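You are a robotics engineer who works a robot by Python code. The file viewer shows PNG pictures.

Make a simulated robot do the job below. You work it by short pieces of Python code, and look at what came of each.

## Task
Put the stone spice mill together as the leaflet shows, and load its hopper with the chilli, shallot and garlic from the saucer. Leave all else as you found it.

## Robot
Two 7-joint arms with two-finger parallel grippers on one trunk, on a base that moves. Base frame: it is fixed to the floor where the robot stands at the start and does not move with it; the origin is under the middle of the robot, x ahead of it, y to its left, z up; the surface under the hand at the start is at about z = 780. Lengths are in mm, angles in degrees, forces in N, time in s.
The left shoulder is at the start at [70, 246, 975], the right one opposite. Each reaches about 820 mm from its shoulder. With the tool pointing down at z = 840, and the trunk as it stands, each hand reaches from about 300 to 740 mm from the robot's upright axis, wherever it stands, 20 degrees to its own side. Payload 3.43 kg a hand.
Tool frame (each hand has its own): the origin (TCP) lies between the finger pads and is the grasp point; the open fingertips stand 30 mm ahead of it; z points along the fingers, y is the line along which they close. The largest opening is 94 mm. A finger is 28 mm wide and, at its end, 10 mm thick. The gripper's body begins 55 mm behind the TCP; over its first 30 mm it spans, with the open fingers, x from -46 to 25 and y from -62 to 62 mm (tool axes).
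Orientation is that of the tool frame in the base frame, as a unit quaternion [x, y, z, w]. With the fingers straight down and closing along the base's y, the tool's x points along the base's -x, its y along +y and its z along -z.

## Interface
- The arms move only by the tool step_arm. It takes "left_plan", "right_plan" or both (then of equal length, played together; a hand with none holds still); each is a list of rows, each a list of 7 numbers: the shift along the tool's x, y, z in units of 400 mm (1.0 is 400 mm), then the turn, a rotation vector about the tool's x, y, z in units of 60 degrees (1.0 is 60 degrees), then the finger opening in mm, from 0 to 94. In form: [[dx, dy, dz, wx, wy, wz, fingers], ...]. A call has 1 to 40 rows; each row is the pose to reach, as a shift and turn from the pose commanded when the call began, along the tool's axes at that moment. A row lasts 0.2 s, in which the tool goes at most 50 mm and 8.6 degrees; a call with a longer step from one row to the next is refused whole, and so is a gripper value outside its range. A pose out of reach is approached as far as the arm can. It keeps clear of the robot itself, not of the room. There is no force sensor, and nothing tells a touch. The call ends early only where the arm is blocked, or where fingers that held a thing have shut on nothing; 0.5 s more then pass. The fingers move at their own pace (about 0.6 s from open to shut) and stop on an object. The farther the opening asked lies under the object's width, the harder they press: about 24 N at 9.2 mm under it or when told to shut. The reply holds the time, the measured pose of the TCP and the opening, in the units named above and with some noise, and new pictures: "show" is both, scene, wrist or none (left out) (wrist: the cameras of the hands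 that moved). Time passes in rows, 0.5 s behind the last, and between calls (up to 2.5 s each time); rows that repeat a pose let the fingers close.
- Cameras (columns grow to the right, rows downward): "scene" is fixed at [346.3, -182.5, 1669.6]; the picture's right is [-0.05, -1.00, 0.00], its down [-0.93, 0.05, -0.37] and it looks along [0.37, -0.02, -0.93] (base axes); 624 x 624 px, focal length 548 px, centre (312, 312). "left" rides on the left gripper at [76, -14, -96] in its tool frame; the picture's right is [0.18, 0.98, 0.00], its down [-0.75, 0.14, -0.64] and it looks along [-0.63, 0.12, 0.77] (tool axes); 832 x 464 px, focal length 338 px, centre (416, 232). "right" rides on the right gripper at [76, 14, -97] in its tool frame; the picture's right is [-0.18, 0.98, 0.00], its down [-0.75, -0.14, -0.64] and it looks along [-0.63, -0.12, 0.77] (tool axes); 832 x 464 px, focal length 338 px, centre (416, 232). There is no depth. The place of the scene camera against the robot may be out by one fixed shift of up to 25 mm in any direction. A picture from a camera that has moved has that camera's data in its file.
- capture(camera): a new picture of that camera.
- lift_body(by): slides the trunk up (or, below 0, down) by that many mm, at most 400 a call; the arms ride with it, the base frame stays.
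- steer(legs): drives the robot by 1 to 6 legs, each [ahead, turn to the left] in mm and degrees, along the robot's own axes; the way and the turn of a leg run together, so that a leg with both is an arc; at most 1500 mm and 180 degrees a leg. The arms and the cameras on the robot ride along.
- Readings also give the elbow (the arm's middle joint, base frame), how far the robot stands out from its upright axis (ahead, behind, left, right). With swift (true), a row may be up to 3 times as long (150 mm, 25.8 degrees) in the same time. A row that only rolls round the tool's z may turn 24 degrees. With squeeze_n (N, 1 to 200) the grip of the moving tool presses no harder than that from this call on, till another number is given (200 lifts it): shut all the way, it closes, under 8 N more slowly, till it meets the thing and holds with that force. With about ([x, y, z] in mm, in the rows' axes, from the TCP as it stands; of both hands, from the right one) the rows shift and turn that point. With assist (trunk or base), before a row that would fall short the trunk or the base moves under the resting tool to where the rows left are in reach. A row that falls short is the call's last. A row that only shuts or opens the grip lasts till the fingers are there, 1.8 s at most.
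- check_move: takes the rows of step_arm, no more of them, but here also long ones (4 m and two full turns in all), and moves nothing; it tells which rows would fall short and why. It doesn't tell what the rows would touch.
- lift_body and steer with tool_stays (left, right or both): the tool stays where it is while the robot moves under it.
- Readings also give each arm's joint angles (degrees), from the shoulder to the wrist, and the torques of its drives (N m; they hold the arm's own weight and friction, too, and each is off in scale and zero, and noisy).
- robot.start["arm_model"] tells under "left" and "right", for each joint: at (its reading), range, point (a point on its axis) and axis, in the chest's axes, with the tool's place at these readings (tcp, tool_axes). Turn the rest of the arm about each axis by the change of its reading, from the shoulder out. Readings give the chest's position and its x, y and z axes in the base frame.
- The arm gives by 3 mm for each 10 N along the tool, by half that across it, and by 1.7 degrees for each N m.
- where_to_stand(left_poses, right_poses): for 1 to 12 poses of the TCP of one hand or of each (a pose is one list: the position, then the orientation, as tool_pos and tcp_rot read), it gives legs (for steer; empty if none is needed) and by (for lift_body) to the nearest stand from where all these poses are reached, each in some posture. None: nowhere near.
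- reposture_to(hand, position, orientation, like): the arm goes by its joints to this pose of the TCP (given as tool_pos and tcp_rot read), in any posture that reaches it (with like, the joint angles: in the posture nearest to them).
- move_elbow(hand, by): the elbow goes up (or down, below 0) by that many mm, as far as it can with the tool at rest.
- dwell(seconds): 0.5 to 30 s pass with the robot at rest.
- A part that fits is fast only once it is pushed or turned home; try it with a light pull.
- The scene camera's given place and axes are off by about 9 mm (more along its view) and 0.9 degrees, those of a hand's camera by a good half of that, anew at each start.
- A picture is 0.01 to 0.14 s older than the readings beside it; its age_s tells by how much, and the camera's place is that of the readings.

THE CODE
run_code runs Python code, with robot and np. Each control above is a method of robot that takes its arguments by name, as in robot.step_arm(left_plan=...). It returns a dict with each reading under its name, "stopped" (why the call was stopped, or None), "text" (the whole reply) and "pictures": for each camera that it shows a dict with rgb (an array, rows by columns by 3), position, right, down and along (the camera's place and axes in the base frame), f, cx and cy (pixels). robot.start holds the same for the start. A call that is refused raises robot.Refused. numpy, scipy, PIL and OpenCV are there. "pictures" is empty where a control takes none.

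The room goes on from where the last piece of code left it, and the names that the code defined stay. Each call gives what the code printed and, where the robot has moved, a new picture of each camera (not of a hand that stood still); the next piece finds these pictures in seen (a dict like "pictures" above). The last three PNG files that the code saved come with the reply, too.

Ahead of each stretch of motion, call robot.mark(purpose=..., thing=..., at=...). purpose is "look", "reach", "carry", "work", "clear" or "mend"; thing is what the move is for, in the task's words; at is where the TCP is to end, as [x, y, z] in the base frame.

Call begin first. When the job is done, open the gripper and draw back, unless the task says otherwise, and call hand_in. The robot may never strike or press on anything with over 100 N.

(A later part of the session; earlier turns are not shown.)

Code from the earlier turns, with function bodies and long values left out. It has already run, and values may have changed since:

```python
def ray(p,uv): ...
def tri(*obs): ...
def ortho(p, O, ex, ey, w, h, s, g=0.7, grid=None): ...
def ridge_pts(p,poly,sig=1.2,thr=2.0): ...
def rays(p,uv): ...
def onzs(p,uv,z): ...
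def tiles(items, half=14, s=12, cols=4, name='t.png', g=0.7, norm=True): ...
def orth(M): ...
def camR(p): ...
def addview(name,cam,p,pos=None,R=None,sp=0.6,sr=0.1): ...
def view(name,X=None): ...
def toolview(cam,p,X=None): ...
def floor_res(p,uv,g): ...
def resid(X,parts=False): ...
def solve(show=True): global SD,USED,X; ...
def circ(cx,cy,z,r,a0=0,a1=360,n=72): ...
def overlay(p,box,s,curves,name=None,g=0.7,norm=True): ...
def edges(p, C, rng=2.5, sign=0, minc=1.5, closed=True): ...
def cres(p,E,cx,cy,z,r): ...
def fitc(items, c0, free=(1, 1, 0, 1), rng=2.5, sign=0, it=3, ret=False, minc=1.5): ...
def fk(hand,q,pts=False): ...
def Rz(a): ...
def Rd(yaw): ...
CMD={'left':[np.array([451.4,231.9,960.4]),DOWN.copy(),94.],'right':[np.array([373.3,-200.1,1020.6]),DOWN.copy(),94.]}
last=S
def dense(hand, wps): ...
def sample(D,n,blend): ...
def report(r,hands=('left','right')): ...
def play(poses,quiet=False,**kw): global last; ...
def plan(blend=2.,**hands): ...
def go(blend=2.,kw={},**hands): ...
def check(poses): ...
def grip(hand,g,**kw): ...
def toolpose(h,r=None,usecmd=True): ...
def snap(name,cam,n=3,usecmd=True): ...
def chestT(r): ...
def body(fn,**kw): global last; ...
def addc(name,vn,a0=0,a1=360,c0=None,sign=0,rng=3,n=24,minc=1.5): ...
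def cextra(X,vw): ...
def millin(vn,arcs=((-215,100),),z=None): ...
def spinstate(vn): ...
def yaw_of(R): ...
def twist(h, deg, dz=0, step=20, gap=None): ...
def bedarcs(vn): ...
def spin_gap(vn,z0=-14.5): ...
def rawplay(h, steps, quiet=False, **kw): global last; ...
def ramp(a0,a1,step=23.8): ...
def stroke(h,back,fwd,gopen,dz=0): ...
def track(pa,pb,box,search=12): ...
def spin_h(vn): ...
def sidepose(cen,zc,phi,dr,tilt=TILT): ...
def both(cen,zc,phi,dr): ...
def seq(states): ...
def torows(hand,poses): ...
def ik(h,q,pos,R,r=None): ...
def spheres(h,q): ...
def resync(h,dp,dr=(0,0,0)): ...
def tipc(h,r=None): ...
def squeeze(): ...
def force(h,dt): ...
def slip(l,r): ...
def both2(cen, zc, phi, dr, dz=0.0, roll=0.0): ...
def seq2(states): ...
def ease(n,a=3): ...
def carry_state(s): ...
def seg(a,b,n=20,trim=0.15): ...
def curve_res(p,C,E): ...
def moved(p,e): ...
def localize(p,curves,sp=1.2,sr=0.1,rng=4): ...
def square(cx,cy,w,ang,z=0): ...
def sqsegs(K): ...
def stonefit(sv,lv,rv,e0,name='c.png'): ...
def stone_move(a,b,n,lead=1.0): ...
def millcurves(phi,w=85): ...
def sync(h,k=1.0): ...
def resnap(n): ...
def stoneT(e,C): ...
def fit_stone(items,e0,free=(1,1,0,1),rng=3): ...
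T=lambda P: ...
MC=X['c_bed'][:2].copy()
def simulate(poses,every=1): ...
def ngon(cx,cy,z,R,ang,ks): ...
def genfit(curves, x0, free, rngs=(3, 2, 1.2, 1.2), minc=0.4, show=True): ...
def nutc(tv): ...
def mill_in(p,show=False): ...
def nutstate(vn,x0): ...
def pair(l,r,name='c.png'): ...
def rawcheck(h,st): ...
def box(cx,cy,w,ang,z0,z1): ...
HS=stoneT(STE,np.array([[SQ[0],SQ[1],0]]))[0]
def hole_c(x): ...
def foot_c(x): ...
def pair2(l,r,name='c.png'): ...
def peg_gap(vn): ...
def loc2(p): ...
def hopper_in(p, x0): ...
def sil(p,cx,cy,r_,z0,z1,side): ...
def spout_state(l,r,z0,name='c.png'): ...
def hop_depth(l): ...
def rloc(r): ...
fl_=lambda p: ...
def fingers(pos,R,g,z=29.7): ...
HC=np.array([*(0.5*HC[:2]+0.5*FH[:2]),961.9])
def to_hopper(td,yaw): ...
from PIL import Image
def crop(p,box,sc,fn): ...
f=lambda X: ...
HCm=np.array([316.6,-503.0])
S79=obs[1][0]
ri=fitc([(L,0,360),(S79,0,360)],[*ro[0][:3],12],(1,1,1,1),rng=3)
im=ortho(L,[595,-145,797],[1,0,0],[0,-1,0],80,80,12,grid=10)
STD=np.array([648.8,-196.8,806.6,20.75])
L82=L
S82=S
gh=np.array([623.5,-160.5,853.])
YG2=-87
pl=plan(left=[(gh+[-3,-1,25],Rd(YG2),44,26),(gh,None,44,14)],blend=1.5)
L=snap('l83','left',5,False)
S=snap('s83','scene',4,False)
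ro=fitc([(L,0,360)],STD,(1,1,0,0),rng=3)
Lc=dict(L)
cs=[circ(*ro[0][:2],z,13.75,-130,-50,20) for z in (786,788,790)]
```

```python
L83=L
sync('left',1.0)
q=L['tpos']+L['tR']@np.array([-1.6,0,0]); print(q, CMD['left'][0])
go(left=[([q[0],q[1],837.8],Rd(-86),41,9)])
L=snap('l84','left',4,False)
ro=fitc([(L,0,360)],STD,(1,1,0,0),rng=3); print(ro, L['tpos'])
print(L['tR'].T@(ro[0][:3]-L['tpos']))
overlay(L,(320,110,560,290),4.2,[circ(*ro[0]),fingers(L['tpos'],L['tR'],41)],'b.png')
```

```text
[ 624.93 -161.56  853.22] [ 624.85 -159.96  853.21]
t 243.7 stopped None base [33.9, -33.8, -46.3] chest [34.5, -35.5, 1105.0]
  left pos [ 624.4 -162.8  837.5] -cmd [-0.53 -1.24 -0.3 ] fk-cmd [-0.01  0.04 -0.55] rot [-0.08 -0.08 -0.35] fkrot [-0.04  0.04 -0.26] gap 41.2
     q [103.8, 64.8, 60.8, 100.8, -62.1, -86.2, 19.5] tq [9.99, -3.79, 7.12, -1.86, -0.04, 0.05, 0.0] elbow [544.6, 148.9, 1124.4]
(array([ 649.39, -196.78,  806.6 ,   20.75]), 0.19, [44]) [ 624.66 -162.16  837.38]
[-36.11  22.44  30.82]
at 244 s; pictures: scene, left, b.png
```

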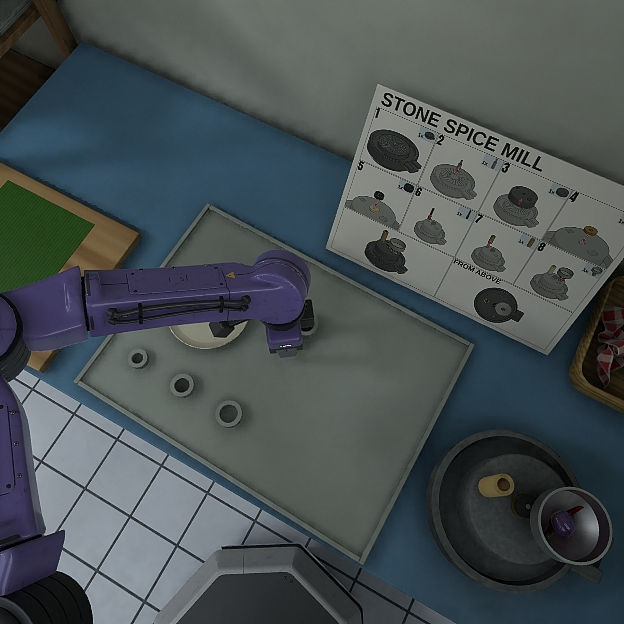

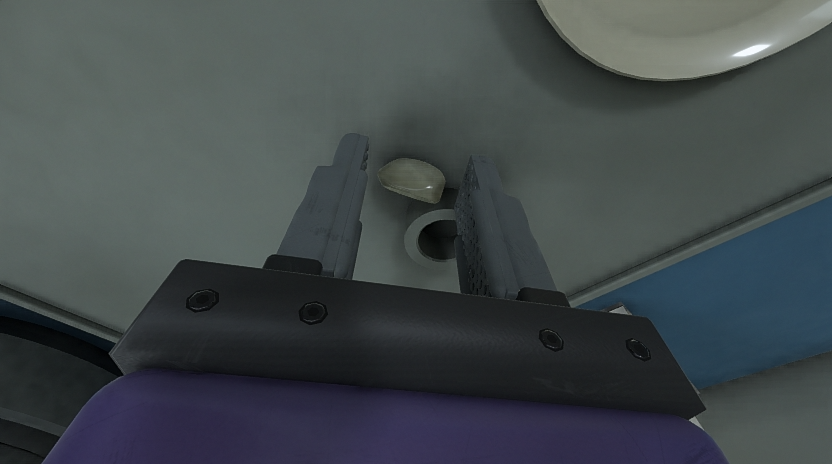

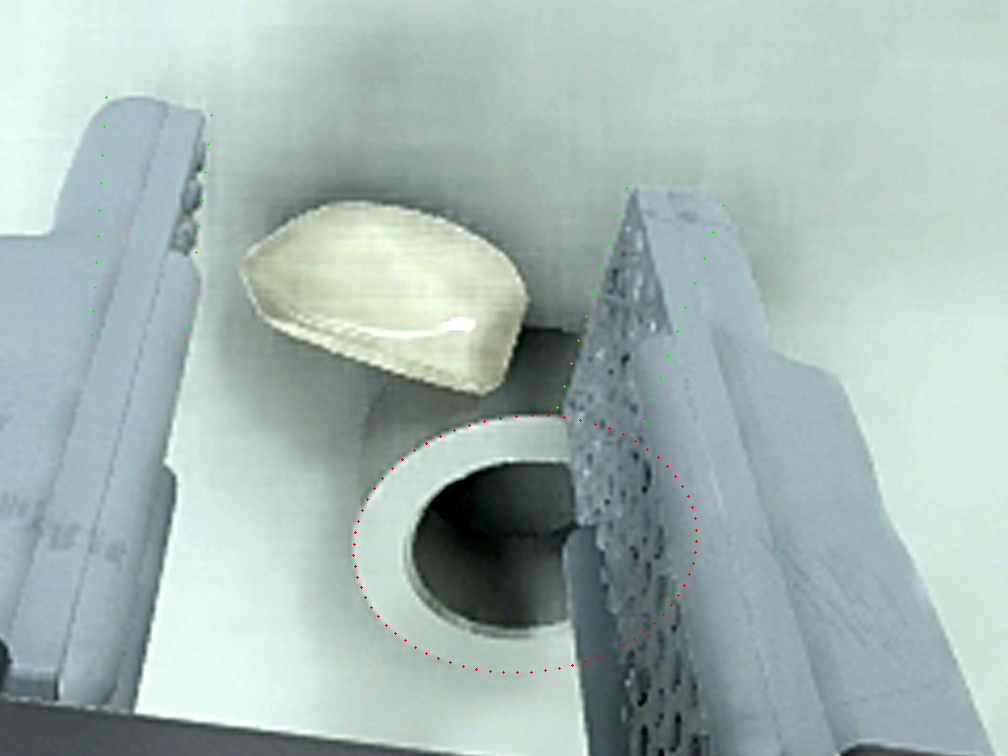

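```python
def on_toolplane(L,uv,y):
    o,d=ray(L,uv); o=L['tR'].T@(o-L['tpos']); d=L['tR'].T@d
    return o+d*(y-o[1])/d[1]
for n,u in (('far tip',(566,415)),('far step pad',(582,525)),('far step',(565,540)),('near tip',(635,190)),('near step',(668,335)),('near step in',(640,345))):
    print(n,on_toolplane(L,(320+u[0]/4.2,110+u[1]/4.2),21.3).round(1))
print(fitc([(L,75,100)],[*ro[0][:2],787.5,20.75],(0,0,1,0),rng=3))
print(fitc([(L,-130,-70)],[*ro[0][:2],787.5,13.75],(0,0,1,0),rng=3))
print(fitc([(L,60,260)],[*ro[0][:2],806.6,13.75],(0,0,0,1),rng=2))
Lc2=dict(L); Lc2['position']=L['position']-[*(ro[0][:2]-STD[:2]),0]
print(tri((S82,(291.7,348.8)),(L82,(390+238/7,50+320/7)),(Lc2,(320+241/4.2,110+268/4.2))))
print(tri((L82,(390+238/7,50+320/7)),(Lc2,(320+241/4.2,110+268/4.2))))
print(tri((L82,(390+552/7,50+372/7)),(Lc2,(320+529/4.2,110+300/4.2))))
```

```text
far tip [-13.2  21.3  28.2]
far step pad [-13.3  21.3   9.6]
far step [-18.6  21.3  13.4]
near tip [13.6 21.3 29.5]
near step [12.7 21.3  4.7]
near step in [ 7.3 21.3 11.2]
(array([ 649.39, -196.78,  788.01,   20.75]), 0.2, [47])
(array([ 649.39, -196.78,  787.74,   13.75]), 0.08, [33])
(array([ 649.39, -196.78,  806.6 ,   14.36]), 0.39, [51])
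(array([ 608.68, -170.92,  799.84]), [0.5, 0.6, 0.5])
(array([ 608.72, -172.55,  796.18]), [0.1, 0.1])
(array([ 639.95, -165.92,  800.63]), [0.0, 0.0])
at 244 s; pictures: none, as the robot has not moved
```

```python
go(left=[([q[0],q[1]+0.2,820.2],Rd(-86),41,8)])
L=snap('l85','left',3,False)
print(L['tpos'])
assert abs(L['tpos'][2]-820)<2.0
grip('left',0,squeeze_n=6)
L=snap('l86','left',4,False)
overlay(L,(320,110,560,290),4.2,[],'b.png')
```

```text
t 245.1 stopped None base [33.9, -33.8, -46.3] chest [34.5, -35.5, 1105.0]
  left pos [ 624.5 -163.2  819.1] -cmd [-0.43 -1.84 -1.1 ] fk-cmd [-0.72 -0.97 -0.38] rot [-0.08 -0.08 -0.35] fkrot [-0.11  0.01 -0.25] gap 41.2
     q [102.1, 63.9, 59.9, 100.0, -64.0, -83.1, 18.6] tq [10.3, -3.96, 7.45, -2.28, 0.03, 0.0, 0.01] elbow [546.4, 145.0, 1123.4]
[ 624.36 -162.76  819.46]
t 246.2 stopped None base [33.9, -33.8, -46.3] chest [34.5, -35.5, 1105.0]
  left pos [ 624.7 -163.4  819.6] -cmd [-0.23 -2.04 -0.6 ] fk-cmd [-0.38 -0.98 -0.16] rot [-0.   -0.    0.13] fkrot [-0.   -0.    0.04] gap 30.8
     q [102.2, 63.8, 59.8, 99.9, -63.9, -83.2, 18.9] tq [10.43, -3.59, 6.96, -1.7, 0.1, -0.02, -0.01] elbow [546.4, 145.0, 1123.4]
at 246 s; pictures: scene, left, b.png
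```

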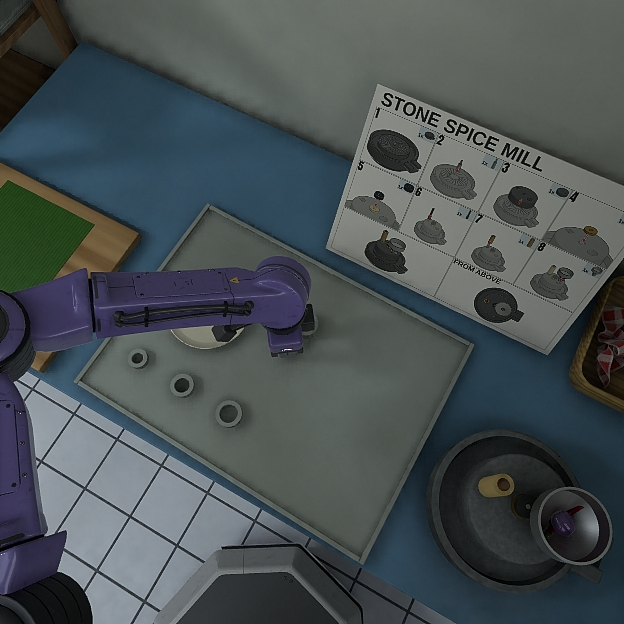

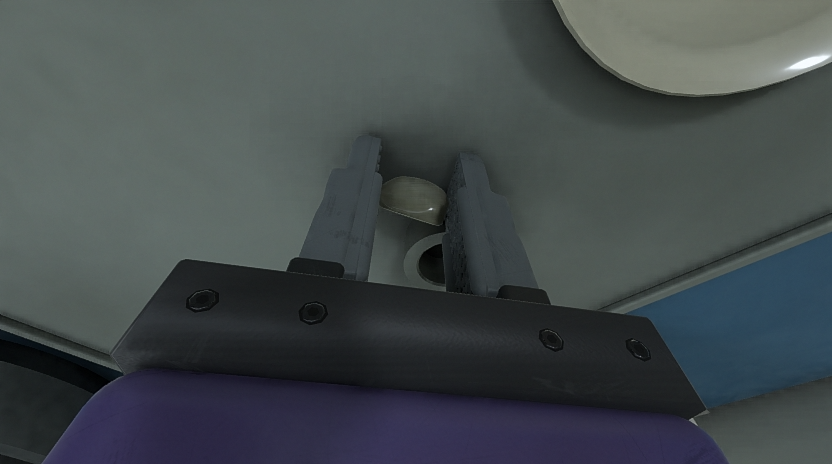

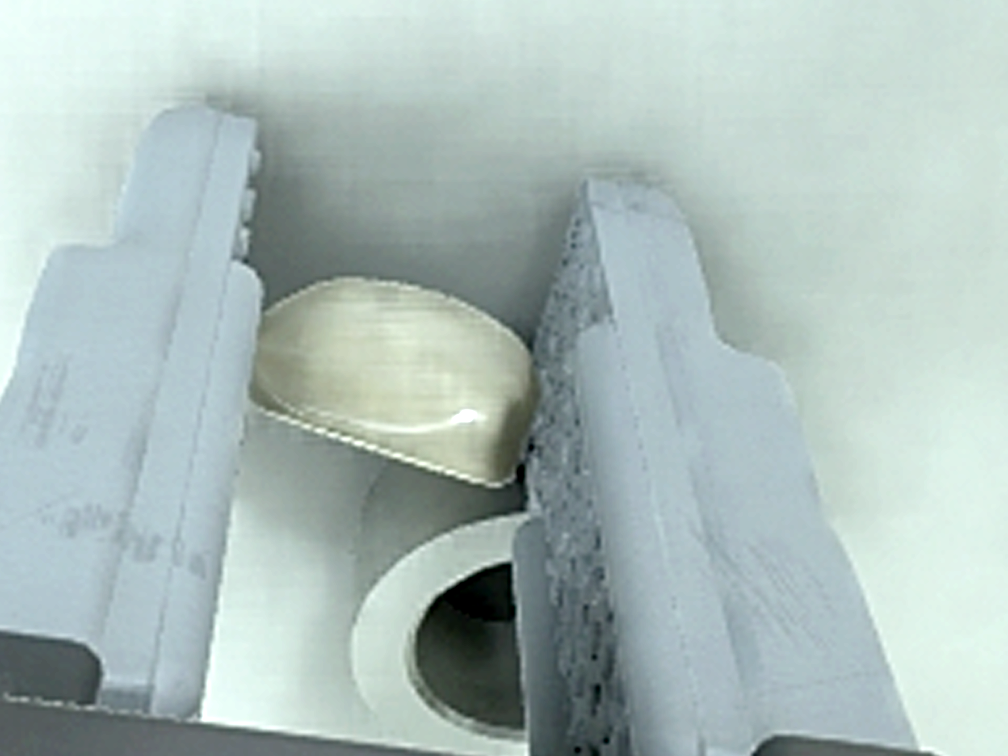

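```python
L86=L
p0=CMD['left'][0].copy()
go(left=[(p0+[-3,3,7],None,None,4),(p0+[-16,5,24],None,None,7)],blend=1.0)
La=snap('l87','left',3,False)
r=robot.dwell(seconds=1.0); print(r['left_finger_gap'])
Lb=snap('l88','left',3,False)
ims=[overlay(x,(360,150,470,250),4,[],None) for x in (L86,La,Lb)]
Image.fromarray(np.hstack(ims)).save('b.png')
```

```text
t 248.1 stopped None base [33.9, -33.8, -46.3] chest [34.5, -35.5, 1105.0]
  left pos [ 608.8 -157.3  843.4] -cmd [-0.13 -0.94 -0.8 ] fk-cmd [-0.42 -0.43 -0.74] rot [-0.   -0.    0.13] fkrot [0.04 0.08 0.08] gap 30.8
     q [106.2, 66.4, 59.3, 105.1, -62.3, -87.0, 22.7] tq [10.73, -3.16, 7.42, -1.71, 0.16, -0.11, 0.01] elbow [541.7, 157.0, 1129.8]
30.8
at 249 s; pictures: scene, left, b.png
```

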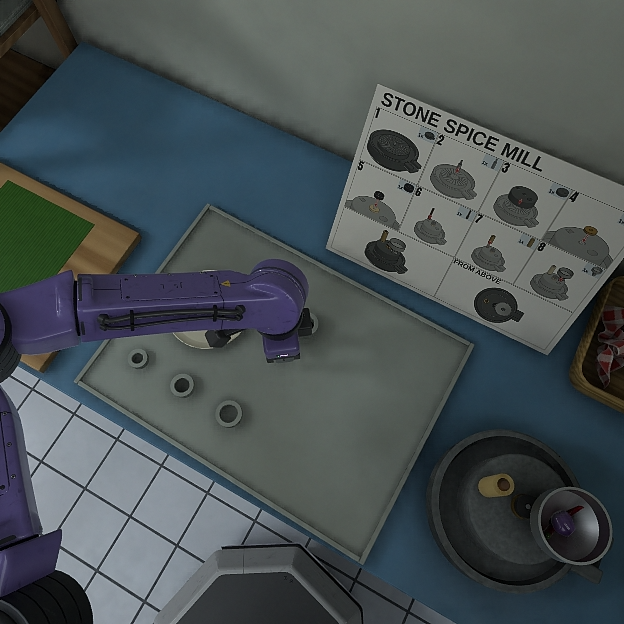

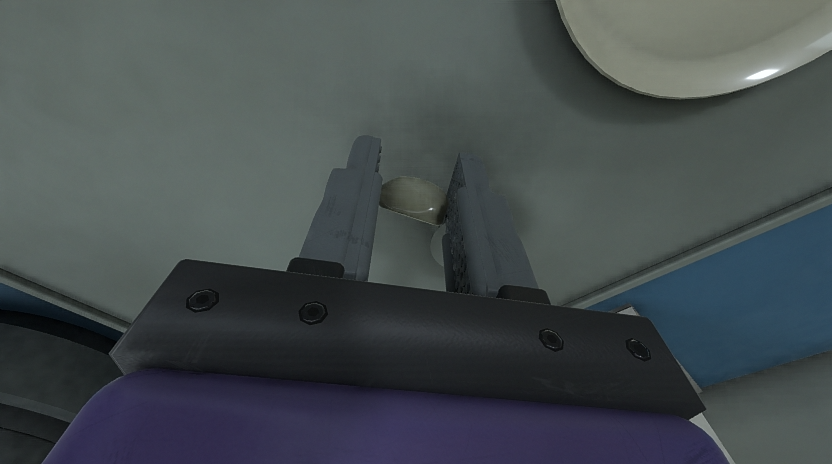

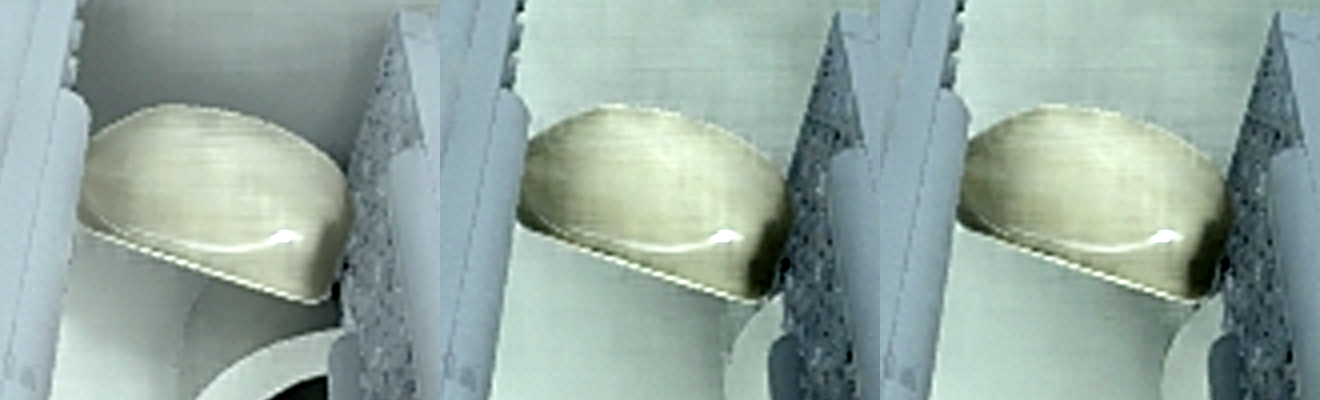

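```python
def on_toolx(L,uv,x):
    o,d=ray(L,uv); o=L['tR'].T@(o-L['tpos']); d=L['tR'].T@d
    return o+d*(x-o[0])/d[0]
for x in (8,11,14,16):
    print(x,[on_toolx(L86,(320+u[0]/4.2,110+u[1]/4.2),x).round(1) for u in ((50,248),(115,243),(780,365),(720,345),(610,325))])
YG=-85
tg=HCm+(Rd(YG)@np.array([-9,0,0]))[:2]; print(tg)
robot.mark(purpose='carry',thing='garlic',at=[float(tg[0]),float(tg[1]),973.0])
p0=CMD['left'][0].copy()
pl=plan(left=[(p0+[-22,-22,18],None,None,16),([505,-275,915],None,None,32),([425,-365,1034],Rd(YG),None,32),([tg[0]+3,tg[1]+4,1032],None,None,28),([*tg,1008],None,None,12)],blend=2.2); check(pl); simulate(pl,40)
print(np.array([x[0] for x in pl['left']]).round(0))
```

```text
8 [array([  8. , -31.9,  10.3]), array([  8. , -26.7,  12.9]), array([ 8. , 34.4, 10.6]), array([ 8. , 28.9, 12.4]), array([ 8. , 18.4, 12.7])]
11 [array([ 11. , -31. ,   5.3]), array([ 11. , -26.1,   7.8]), array([11. , 32.2,  5.6]), array([11. , 27. ,  7.3]), array([11. , 17. ,  7.6])]
14 [array([ 14. , -30.2,   0.3]), array([ 14. , -25.5,   2.7]), array([14. , 30. ,  0.6]), array([14. , 25.1,  2.2]), array([14. , 15.5,  2.6])]
16 [array([ 16. , -29.6,  -3. ]), array([ 16. , -25.1,  -0.7]), array([16. , 28.6, -2.7]), array([16. , 23.8, -1.1]), array([16. , 14.6, -0.8])]
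[ 317.38 -511.97]
every row is in reach
1 clear 383 err 0.0 [106.  66.  59. 105. -62. -87.  23.] elbow [ 542.  157. 1130.]
23 clear 66 err 0.0 [ 110.  -17.   71.   42.  -25. -108.   51.] elbow [ 358. -179. 1188.]
least clearance 66
[[ 607. -159.  846.]
 [ 600. -165.  851.]
 [ 590. -176.  859.]
 [ 576. -192.  869.]
 [ 558. -213.  881.]
 [ 539. -235.  893.]
 [ 520. -257.  905.]
 [ 503. -277.  921.]
 [ 488. -294.  941.]
 [ 473. -311.  962.]
 [ 458. -327.  984.]
 [ 444. -344. 1006.]
 [ 429. -361. 1025.]
 [ 413. -381. 1033.]
 [ 397. -403. 1033.]
 [ 381. -425. 1033.]
 [ 365. -447. 1033.]
 [ 349. -469. 1033.]
 [ 333. -490. 1032.]
 [ 323. -505. 1028.]
 [ 319. -510. 1018.]
 [ 318. -512. 1011.]
 [ 317. -512. 1008.]]
at 249 s; pictures: scene
```

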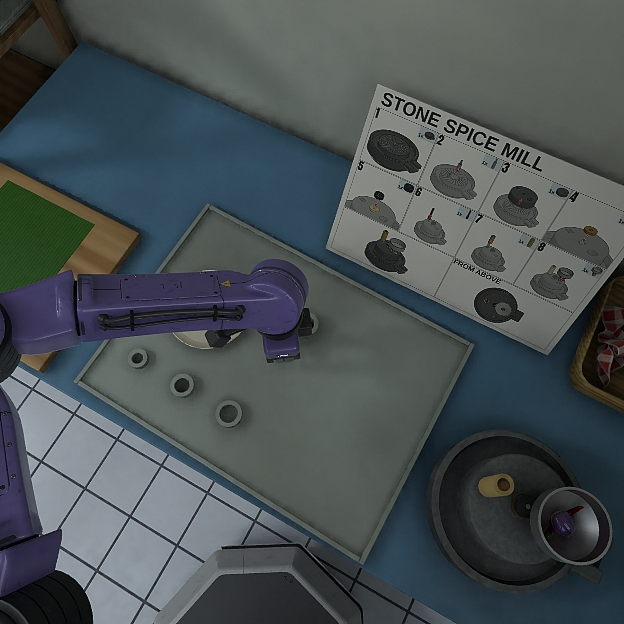

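```python
play(pl)
L=snap('l89','left',3,False)
h=fitc([(L,30,190)],[*HC,40.55],(1,1,0,0),rng=5,sign=1)[0]
print(h, L['tR'].T@(h[:3]-L['tpos']), L['tpos'])
pp=L['tpos'].copy(); pp[2]=991.6
overlay(L,(280,0,560,250),3.5,[circ(*h),fingers(pp,L['tR'],36)],'b.png')
for gp in (30.8,36):
    F=fingers(pp,L['tR'],gp); print(gp,np.linalg.norm(F[:,:2]-h[:2],axis=1).max())
```

```text
t 254.1 stopped None base [33.9, -33.8, -46.3] chest [34.3, -35.7, 1105.6]
  left pos [ 316.3 -513.8 1007.9] -cmd [-1.08 -1.83 -0.1 ] fk-cmd [-1.26 -0.96 -0.02] rot [-0.16 -0.01  0.11] fkrot [-0.12 -0.01  0.16] gap 30.8
     q [109.8, -16.7, 71.6, 41.5, -25.0, -108.1, 51.2] tq [13.23, 4.3, 3.93, -6.0, -0.01, 0.04, -0.01] elbow [357.2, -180.0, 1187.6]
[ 317.65 -503.2   961.9    40.55] [10.11  2.34 46.01] [ 316.21 -513.36 1007.94]
30.8 36.39818402406477
36 38.416373943857785
at 254 s; pictures: scene, left, b.png
```

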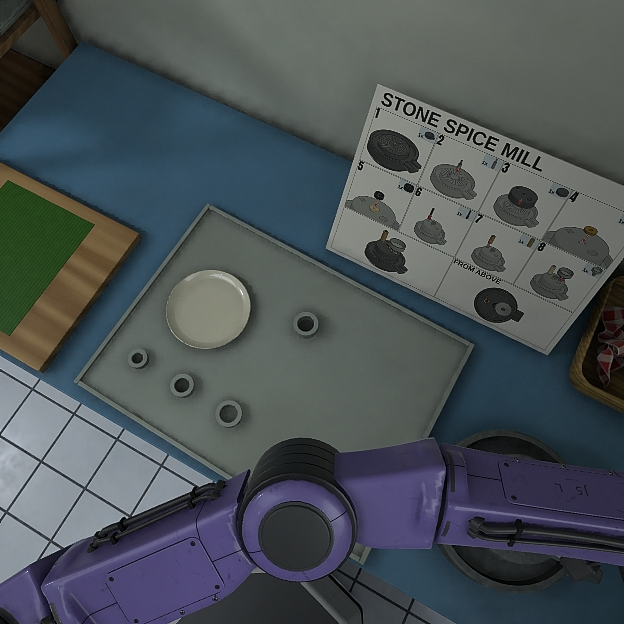

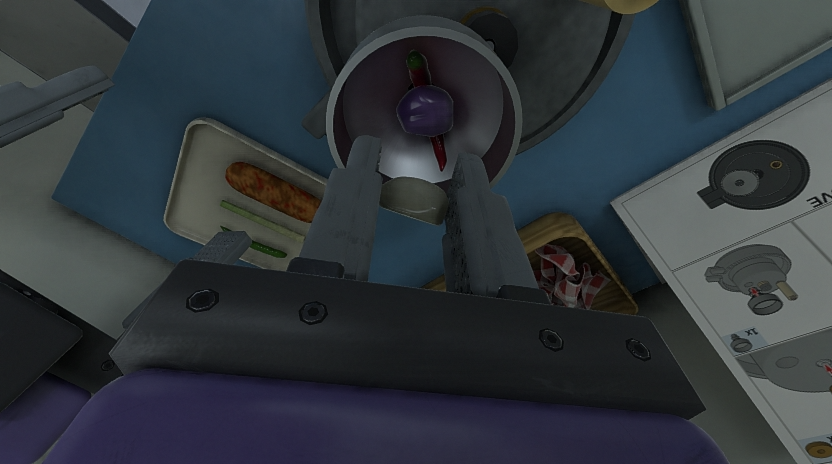

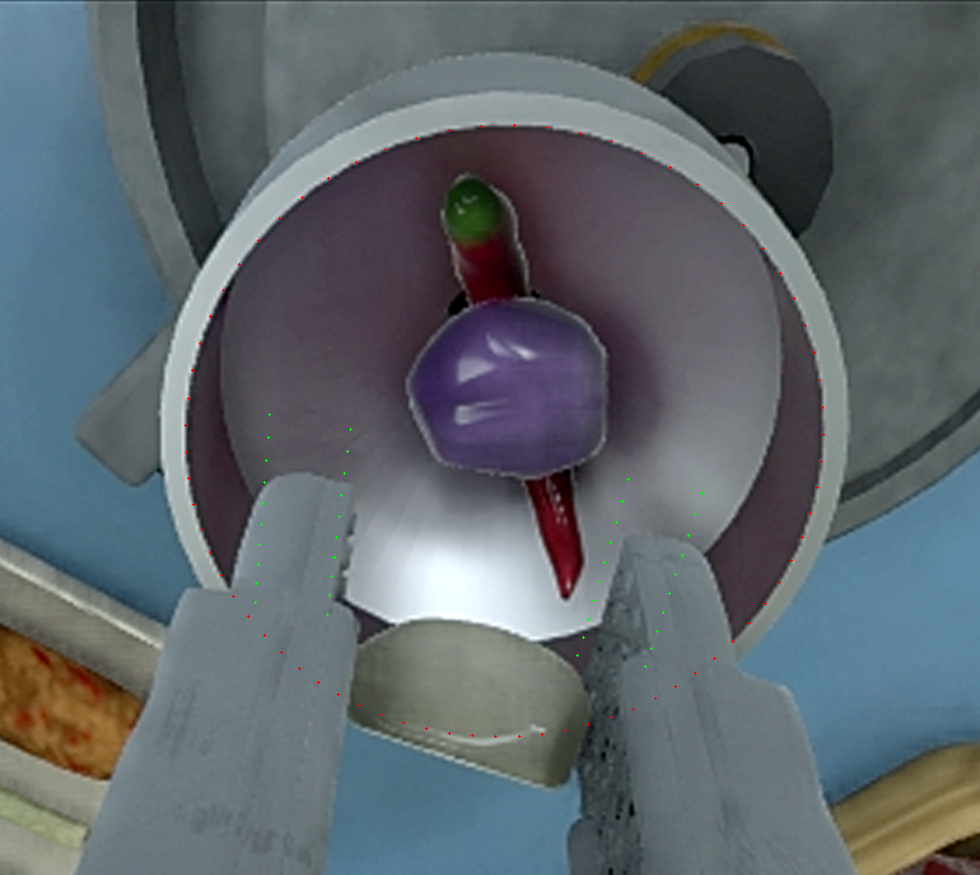

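```python
p=CMD['left'][0]+CMD['left'][1]@np.array([0.3,1.2,0])
go(left=[([p[0],p[1],996],None,None,10),([p[0],p[1],971.5],None,None,9)],blend=1.0)
L=snap('l90','left',3,False)
h=fitc([(L,30,190)],[*HC,40.55],(1,1,0,0),rng=5,sign=1)[0]
print(h, L['tR'].T@(h[:3]-L['tpos']), L['tpos'])
for gp in (30.8,36):
    F=fingers(L['tpos'],L['tR'],gp); print(gp,np.linalg.norm(F[:,:2]-h[:2],axis=1).max())
overlay(L,(270,30,580,310),3.2,[circ(*h)],'b.png')
```

```text
t 255.5 stopped None base [33.9, -33.8, -46.3] chest [34.3, -35.7, 1105.6]
  left pos [ 315.4 -513.5  970.8] -cmd [-3.15 -1.94 -0.7 ] fk-cmd [-0.97 -1.17 -0.95] rot [-0.16 -0.01  0.11] fkrot [-0.13 -0.02  0.19] gap 30.8
     q [107.3, -15.8, 68.9, 44.6, -28.2, -102.1, 49.4] tq [13.27, 5.19, 4.59, -5.74, -0.01, -0.01, -0.08] elbow [363.0, -180.5, 1175.5]
[ 316.53 -503.11  961.9    40.55] [9.99 0.94 8.75] [ 316.49 -513.12  970.67]
30.8 35.328084615499144
36 37.3069295780874
at 256 s; pictures: scene, left, b.png
```

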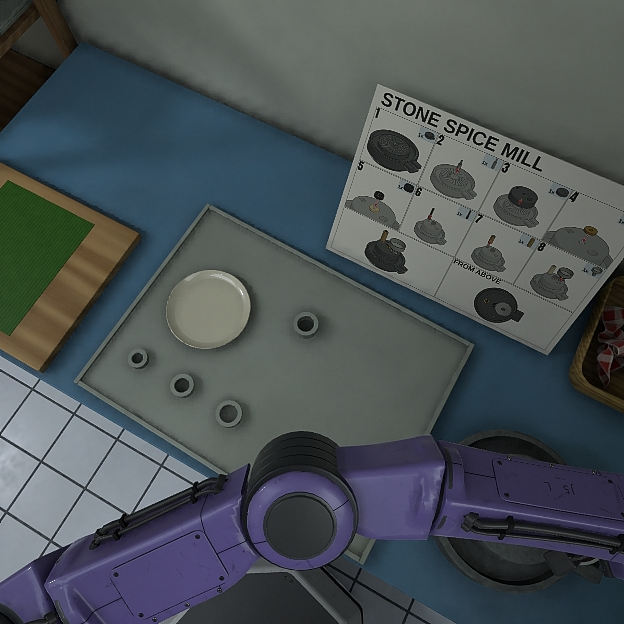

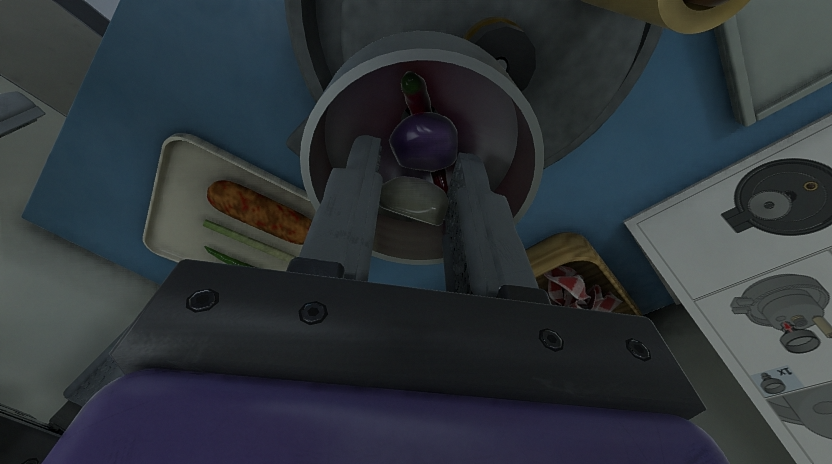

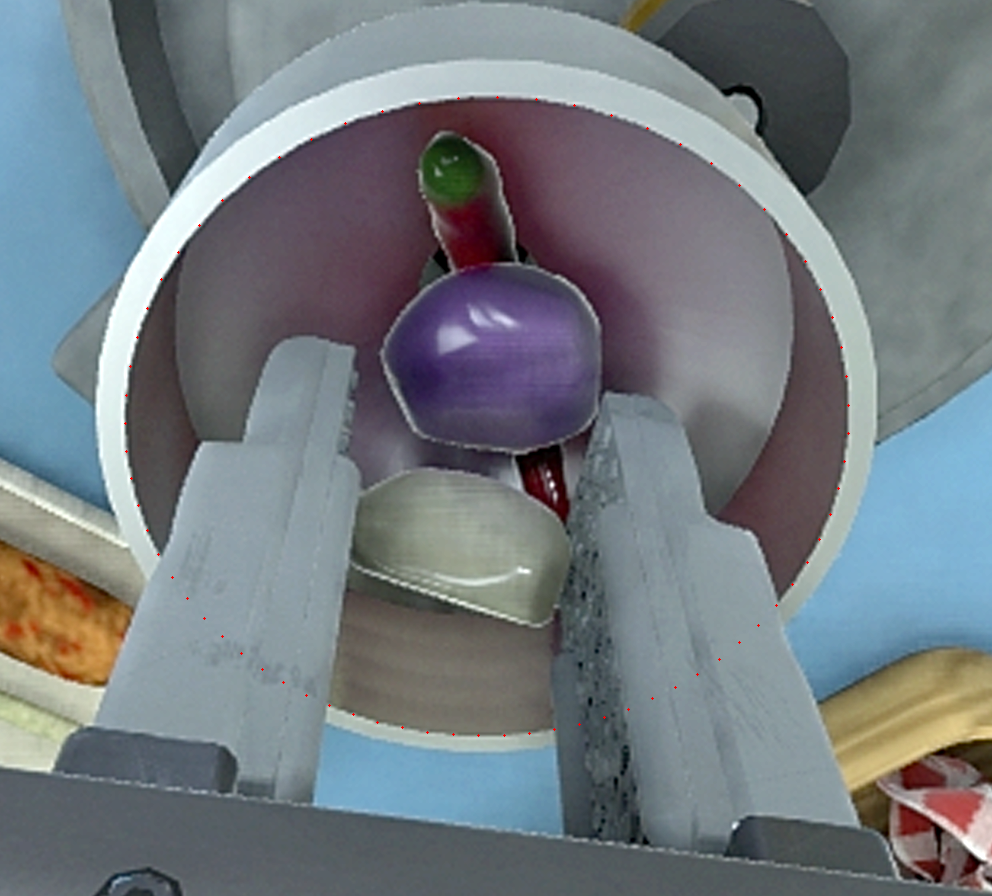

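```python
robot.mark(purpose='clear',thing='garlic',at=[470.0,-230.0,1030.0])
grip('left',36.5)
L=snap('l91','left',2,False)
overlay(L,(270,30,580,310),2.5,[],'a.png')
go(left=[([p[0],p[1]+0.5,982],None,None,9),([p[0],p[1]+2,1016],None,None,20)],blend=1.0)
L=snap('l92','left',3,False)
overlay(L,(280,0,560,250),3.5,[],'b.png')
```

```text
t 256.1 stopped None base [33.9, -33.8, -46.3] chest [34.3, -35.7, 1105.6]
  left pos [ 315.5 -513.7  970.5] -cmd [-3.05 -2.14 -1.  ] fk-cmd [-1.59 -1.29 -1.67] rot [-0.16 -0.01  0.11] fkrot [-0.09  0.03  0.18] gap 36.2
     q [107.2, -15.9, 68.9, 44.5, -28.2, -102.1, 49.4] tq [13.44, 3.59, 4.6, -6.47, 0.1, -0.12, 0.04] elbow [363.0, -180.5, 1175.5]
t 257.6 stopped None base [33.9, -33.8, -46.3] chest [34.1, -36.4, 1105.2]
  left pos [ 317.  -510.  1013.5] -cmd [-1.55 -0.44 -2.5 ] fk-cmd [-0.97 -0.83 -1.29] rot [-0.16 -0.01  0.11] fkrot [-0.13  0.02  0.1 ] gap 36.2
     q [110.7, -15.7, 72.0, 42.8, -24.5, -108.6, 51.7] tq [14.03, 4.4, 4.34, -6.23, 0.17, -0.09, 0.02] elbow [361.5, -175.5, 1192.7]
at 258 s; pictures: scene, left, a.png, b.png
```

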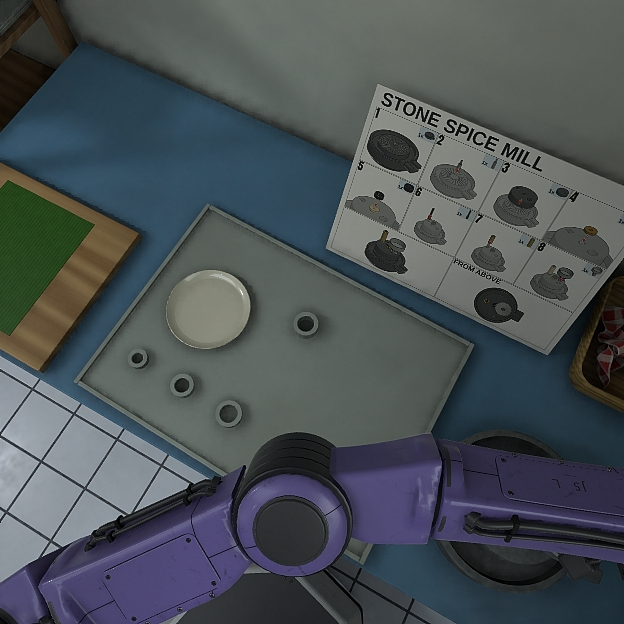

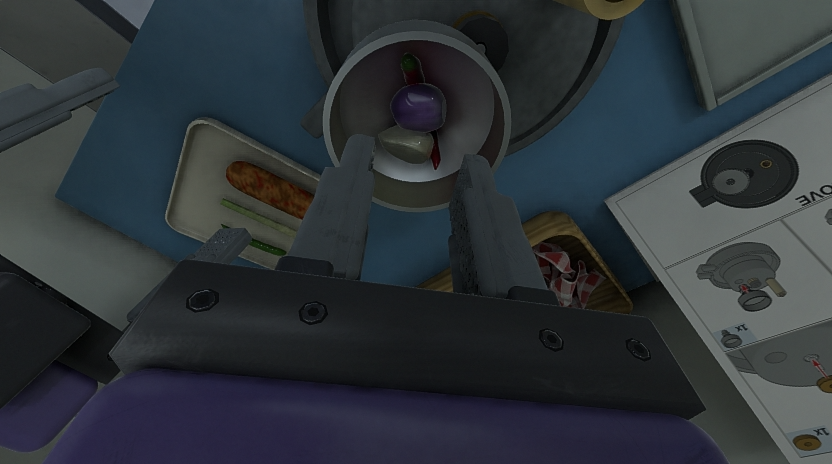

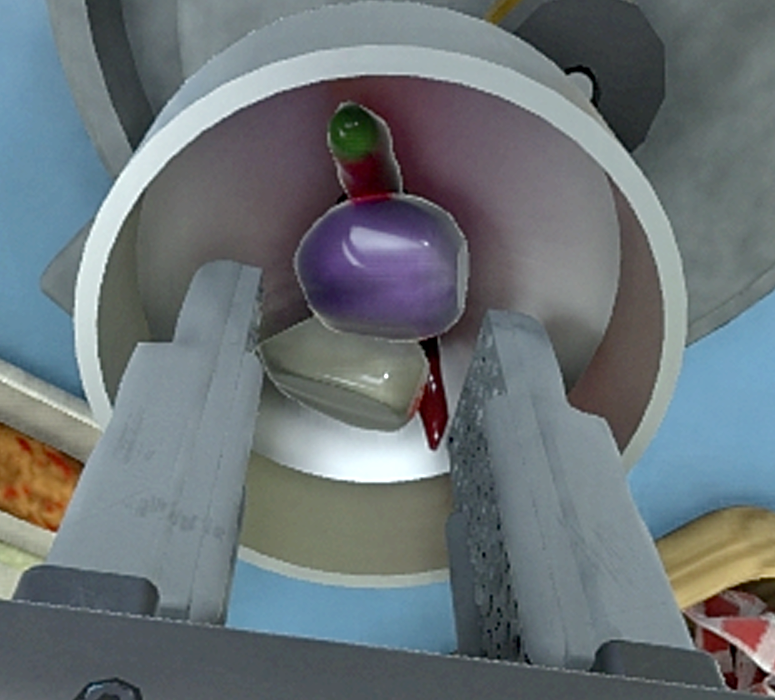

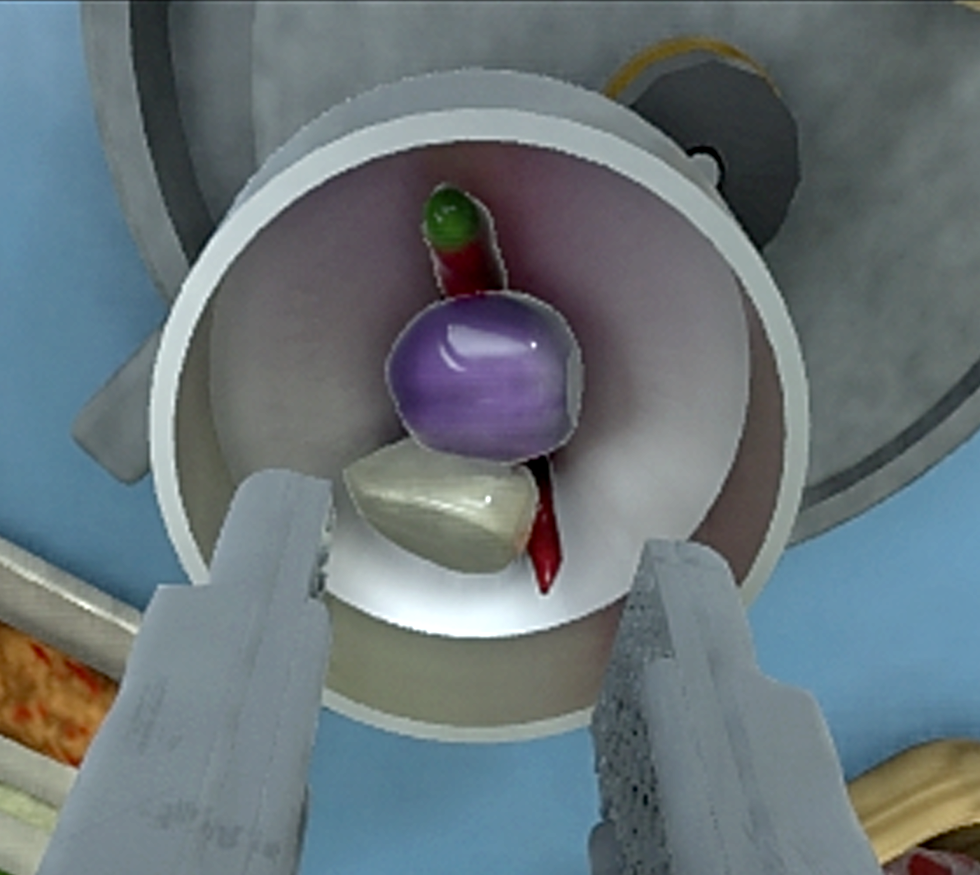

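```python
sync('left',0.6)
robot.mark(purpose='clear',thing='stone spice mill',at=[520.0,-170.0,1030.0])
pl=plan(left=[([345,-475,1032],None,50,30),([430,-340,1035],Rd(-75),94,44),([520,-170,1030],Rd(-65),94,40)],blend=2.2)
check(pl); simulate(pl,40)
play(pl,squeeze_n=200)
S=snap('s93','scene',5,False); Rr=snap('r93','right',4,False)
overlay(S,(420,415,624,605),5,[circ(*MC,843.44,99.75),circ(*HC[:2],961.9,40.55),circ(*HS[:2],966,13)],'a.png')
overlay(S,(320,75,624,365),3.4,[],'b.png')
overlay(Rr,(300,90,570,345),3.8,[],'c.png')
print(last['right_tool_pos'],last['right_finger_gap'])
```

```text
every row is in reach
1 clear 76 err 0.1 [ 111.  -14.   72.   45.  -25. -108.   52.] elbow [ 368. -173. 1197.]
13 clear 383 err 0.2 [ 137.   63.   58.  117.  -32. -110.   65.] elbow [ 521.  166. 1207.]
least clearance 76
t 260.7 stopped None base [33.9, -33.8, -46.3] chest [34.2, -36.2, 1105.7]
  left pos [ 519.1 -170.4 1030.6] -cmd [-0.9 -0.4  0.6] fk-cmd [-0.39  0.35  1.14] rot [ 0.12  0.19 -0.09] fkrot [ 0.14  0.14 -0.09] gap 91.9
     q [137.1, 62.6, 57.0, 116.8, -32.0, -110.0, 65.2] tq [9.04, -6.88, 6.41, -5.19, 0.19, -0.09, 0.08] elbow [521.0, 166.0, 1206.9]
[181.8, -579.7, 962.6] 94.0
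at 261 s; pictures: scene, left, a.png, b.png, c.png
```

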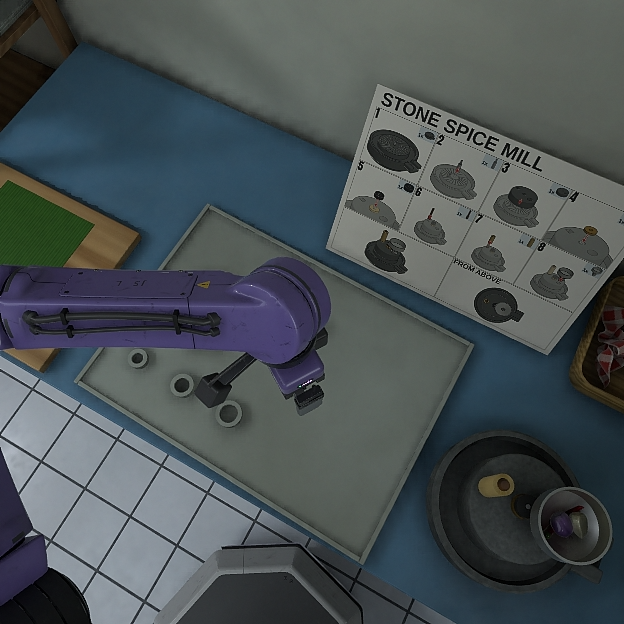

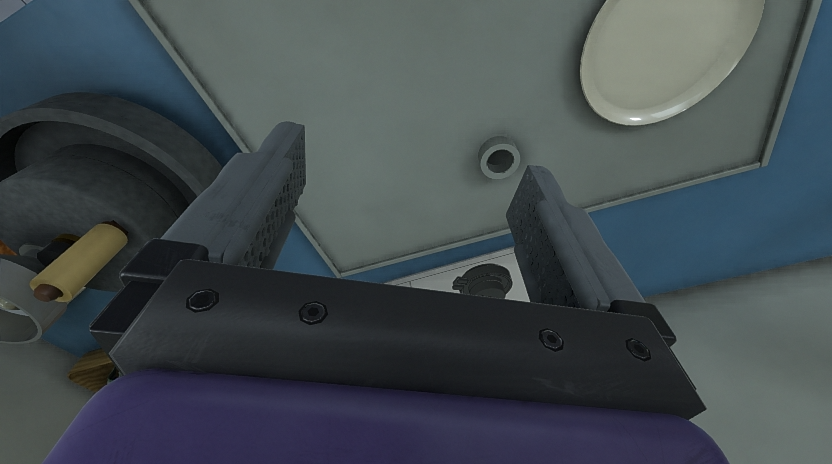

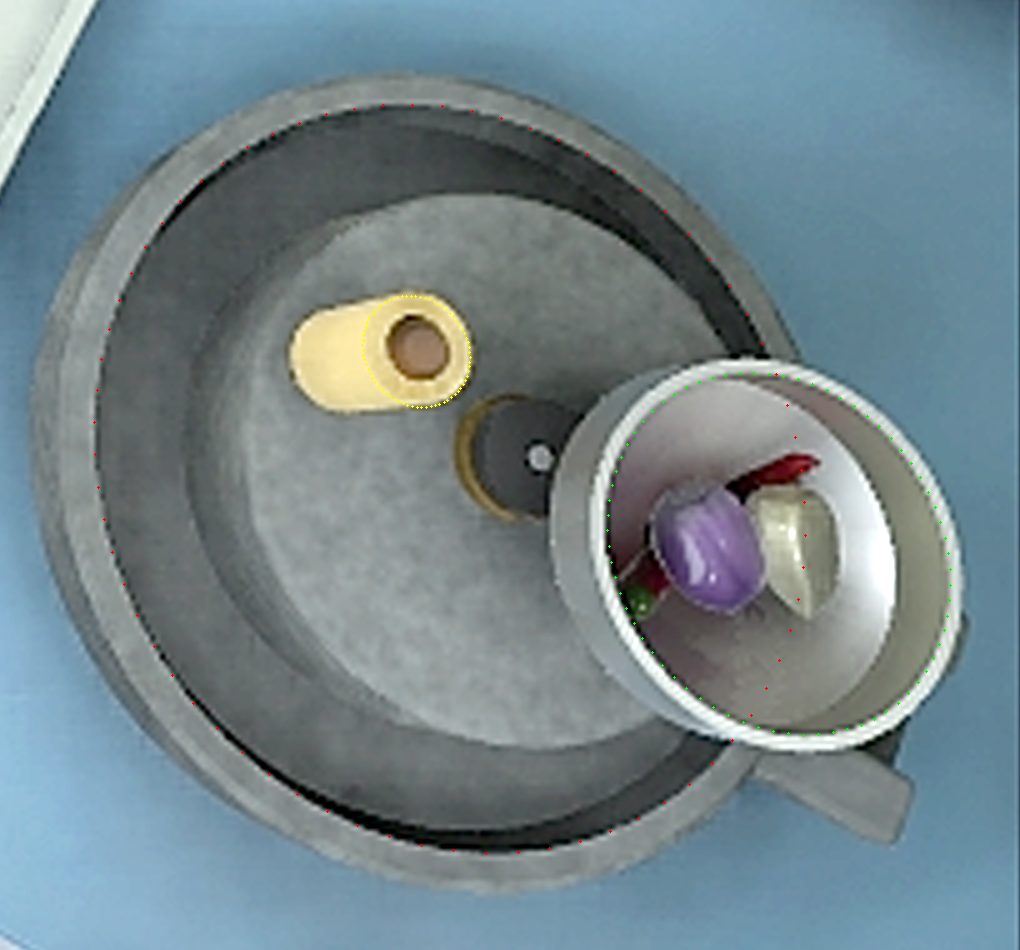

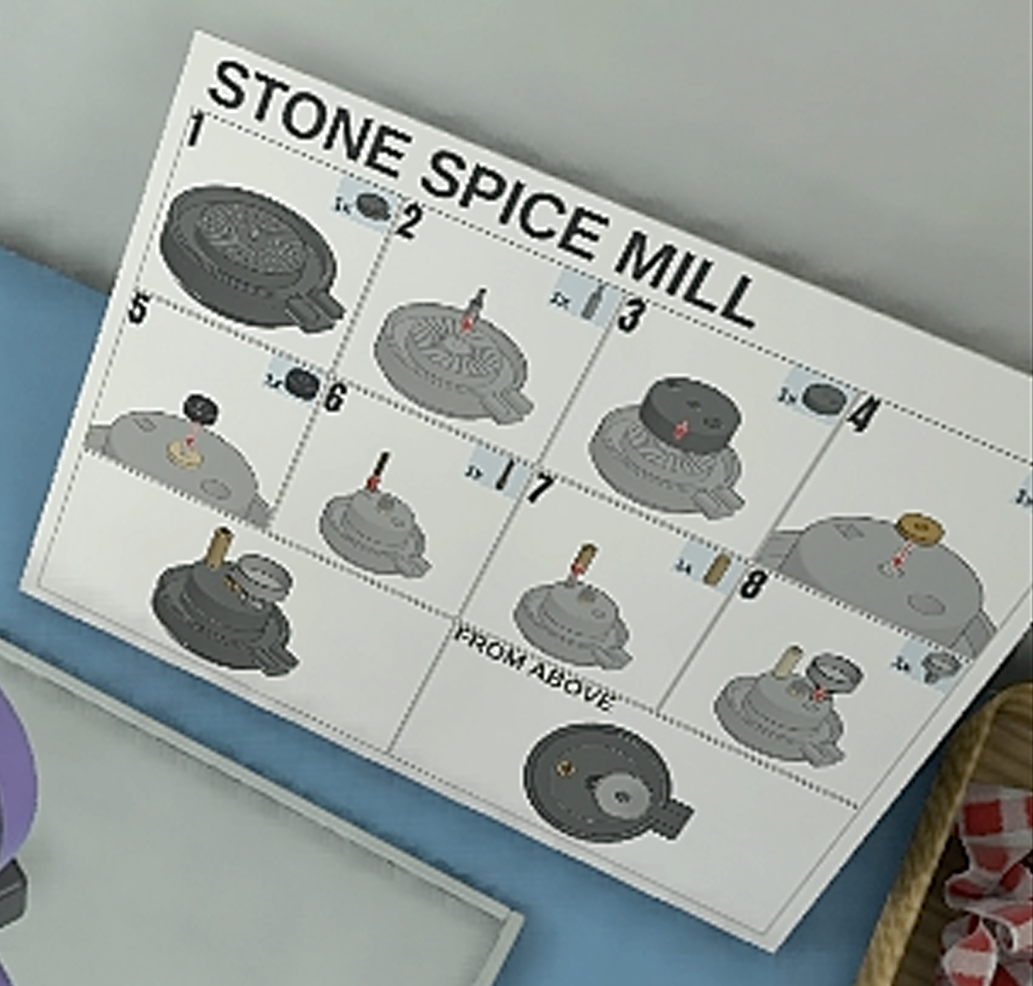

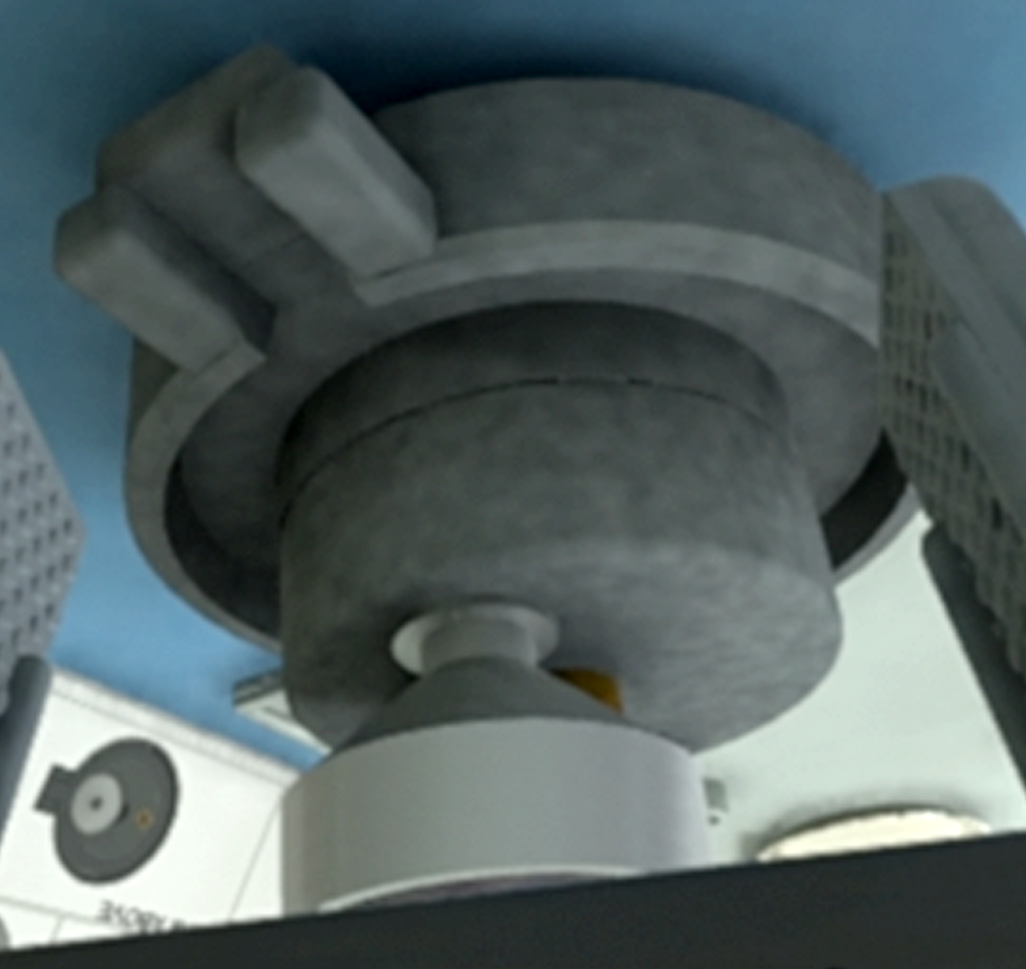

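```python
L=snap('l94','left',8,False)
overlay(L,(0,190,160,350),6,[],'a.png',g=0.55)
overlay(view('l92'),(680,220,810,350),7,[],'b.png')
overlay(view('l89'),(680,220,810,350),7,[],'c.png')
```

```text
at 261 s; pictures: a.png, b.png, c.png
```

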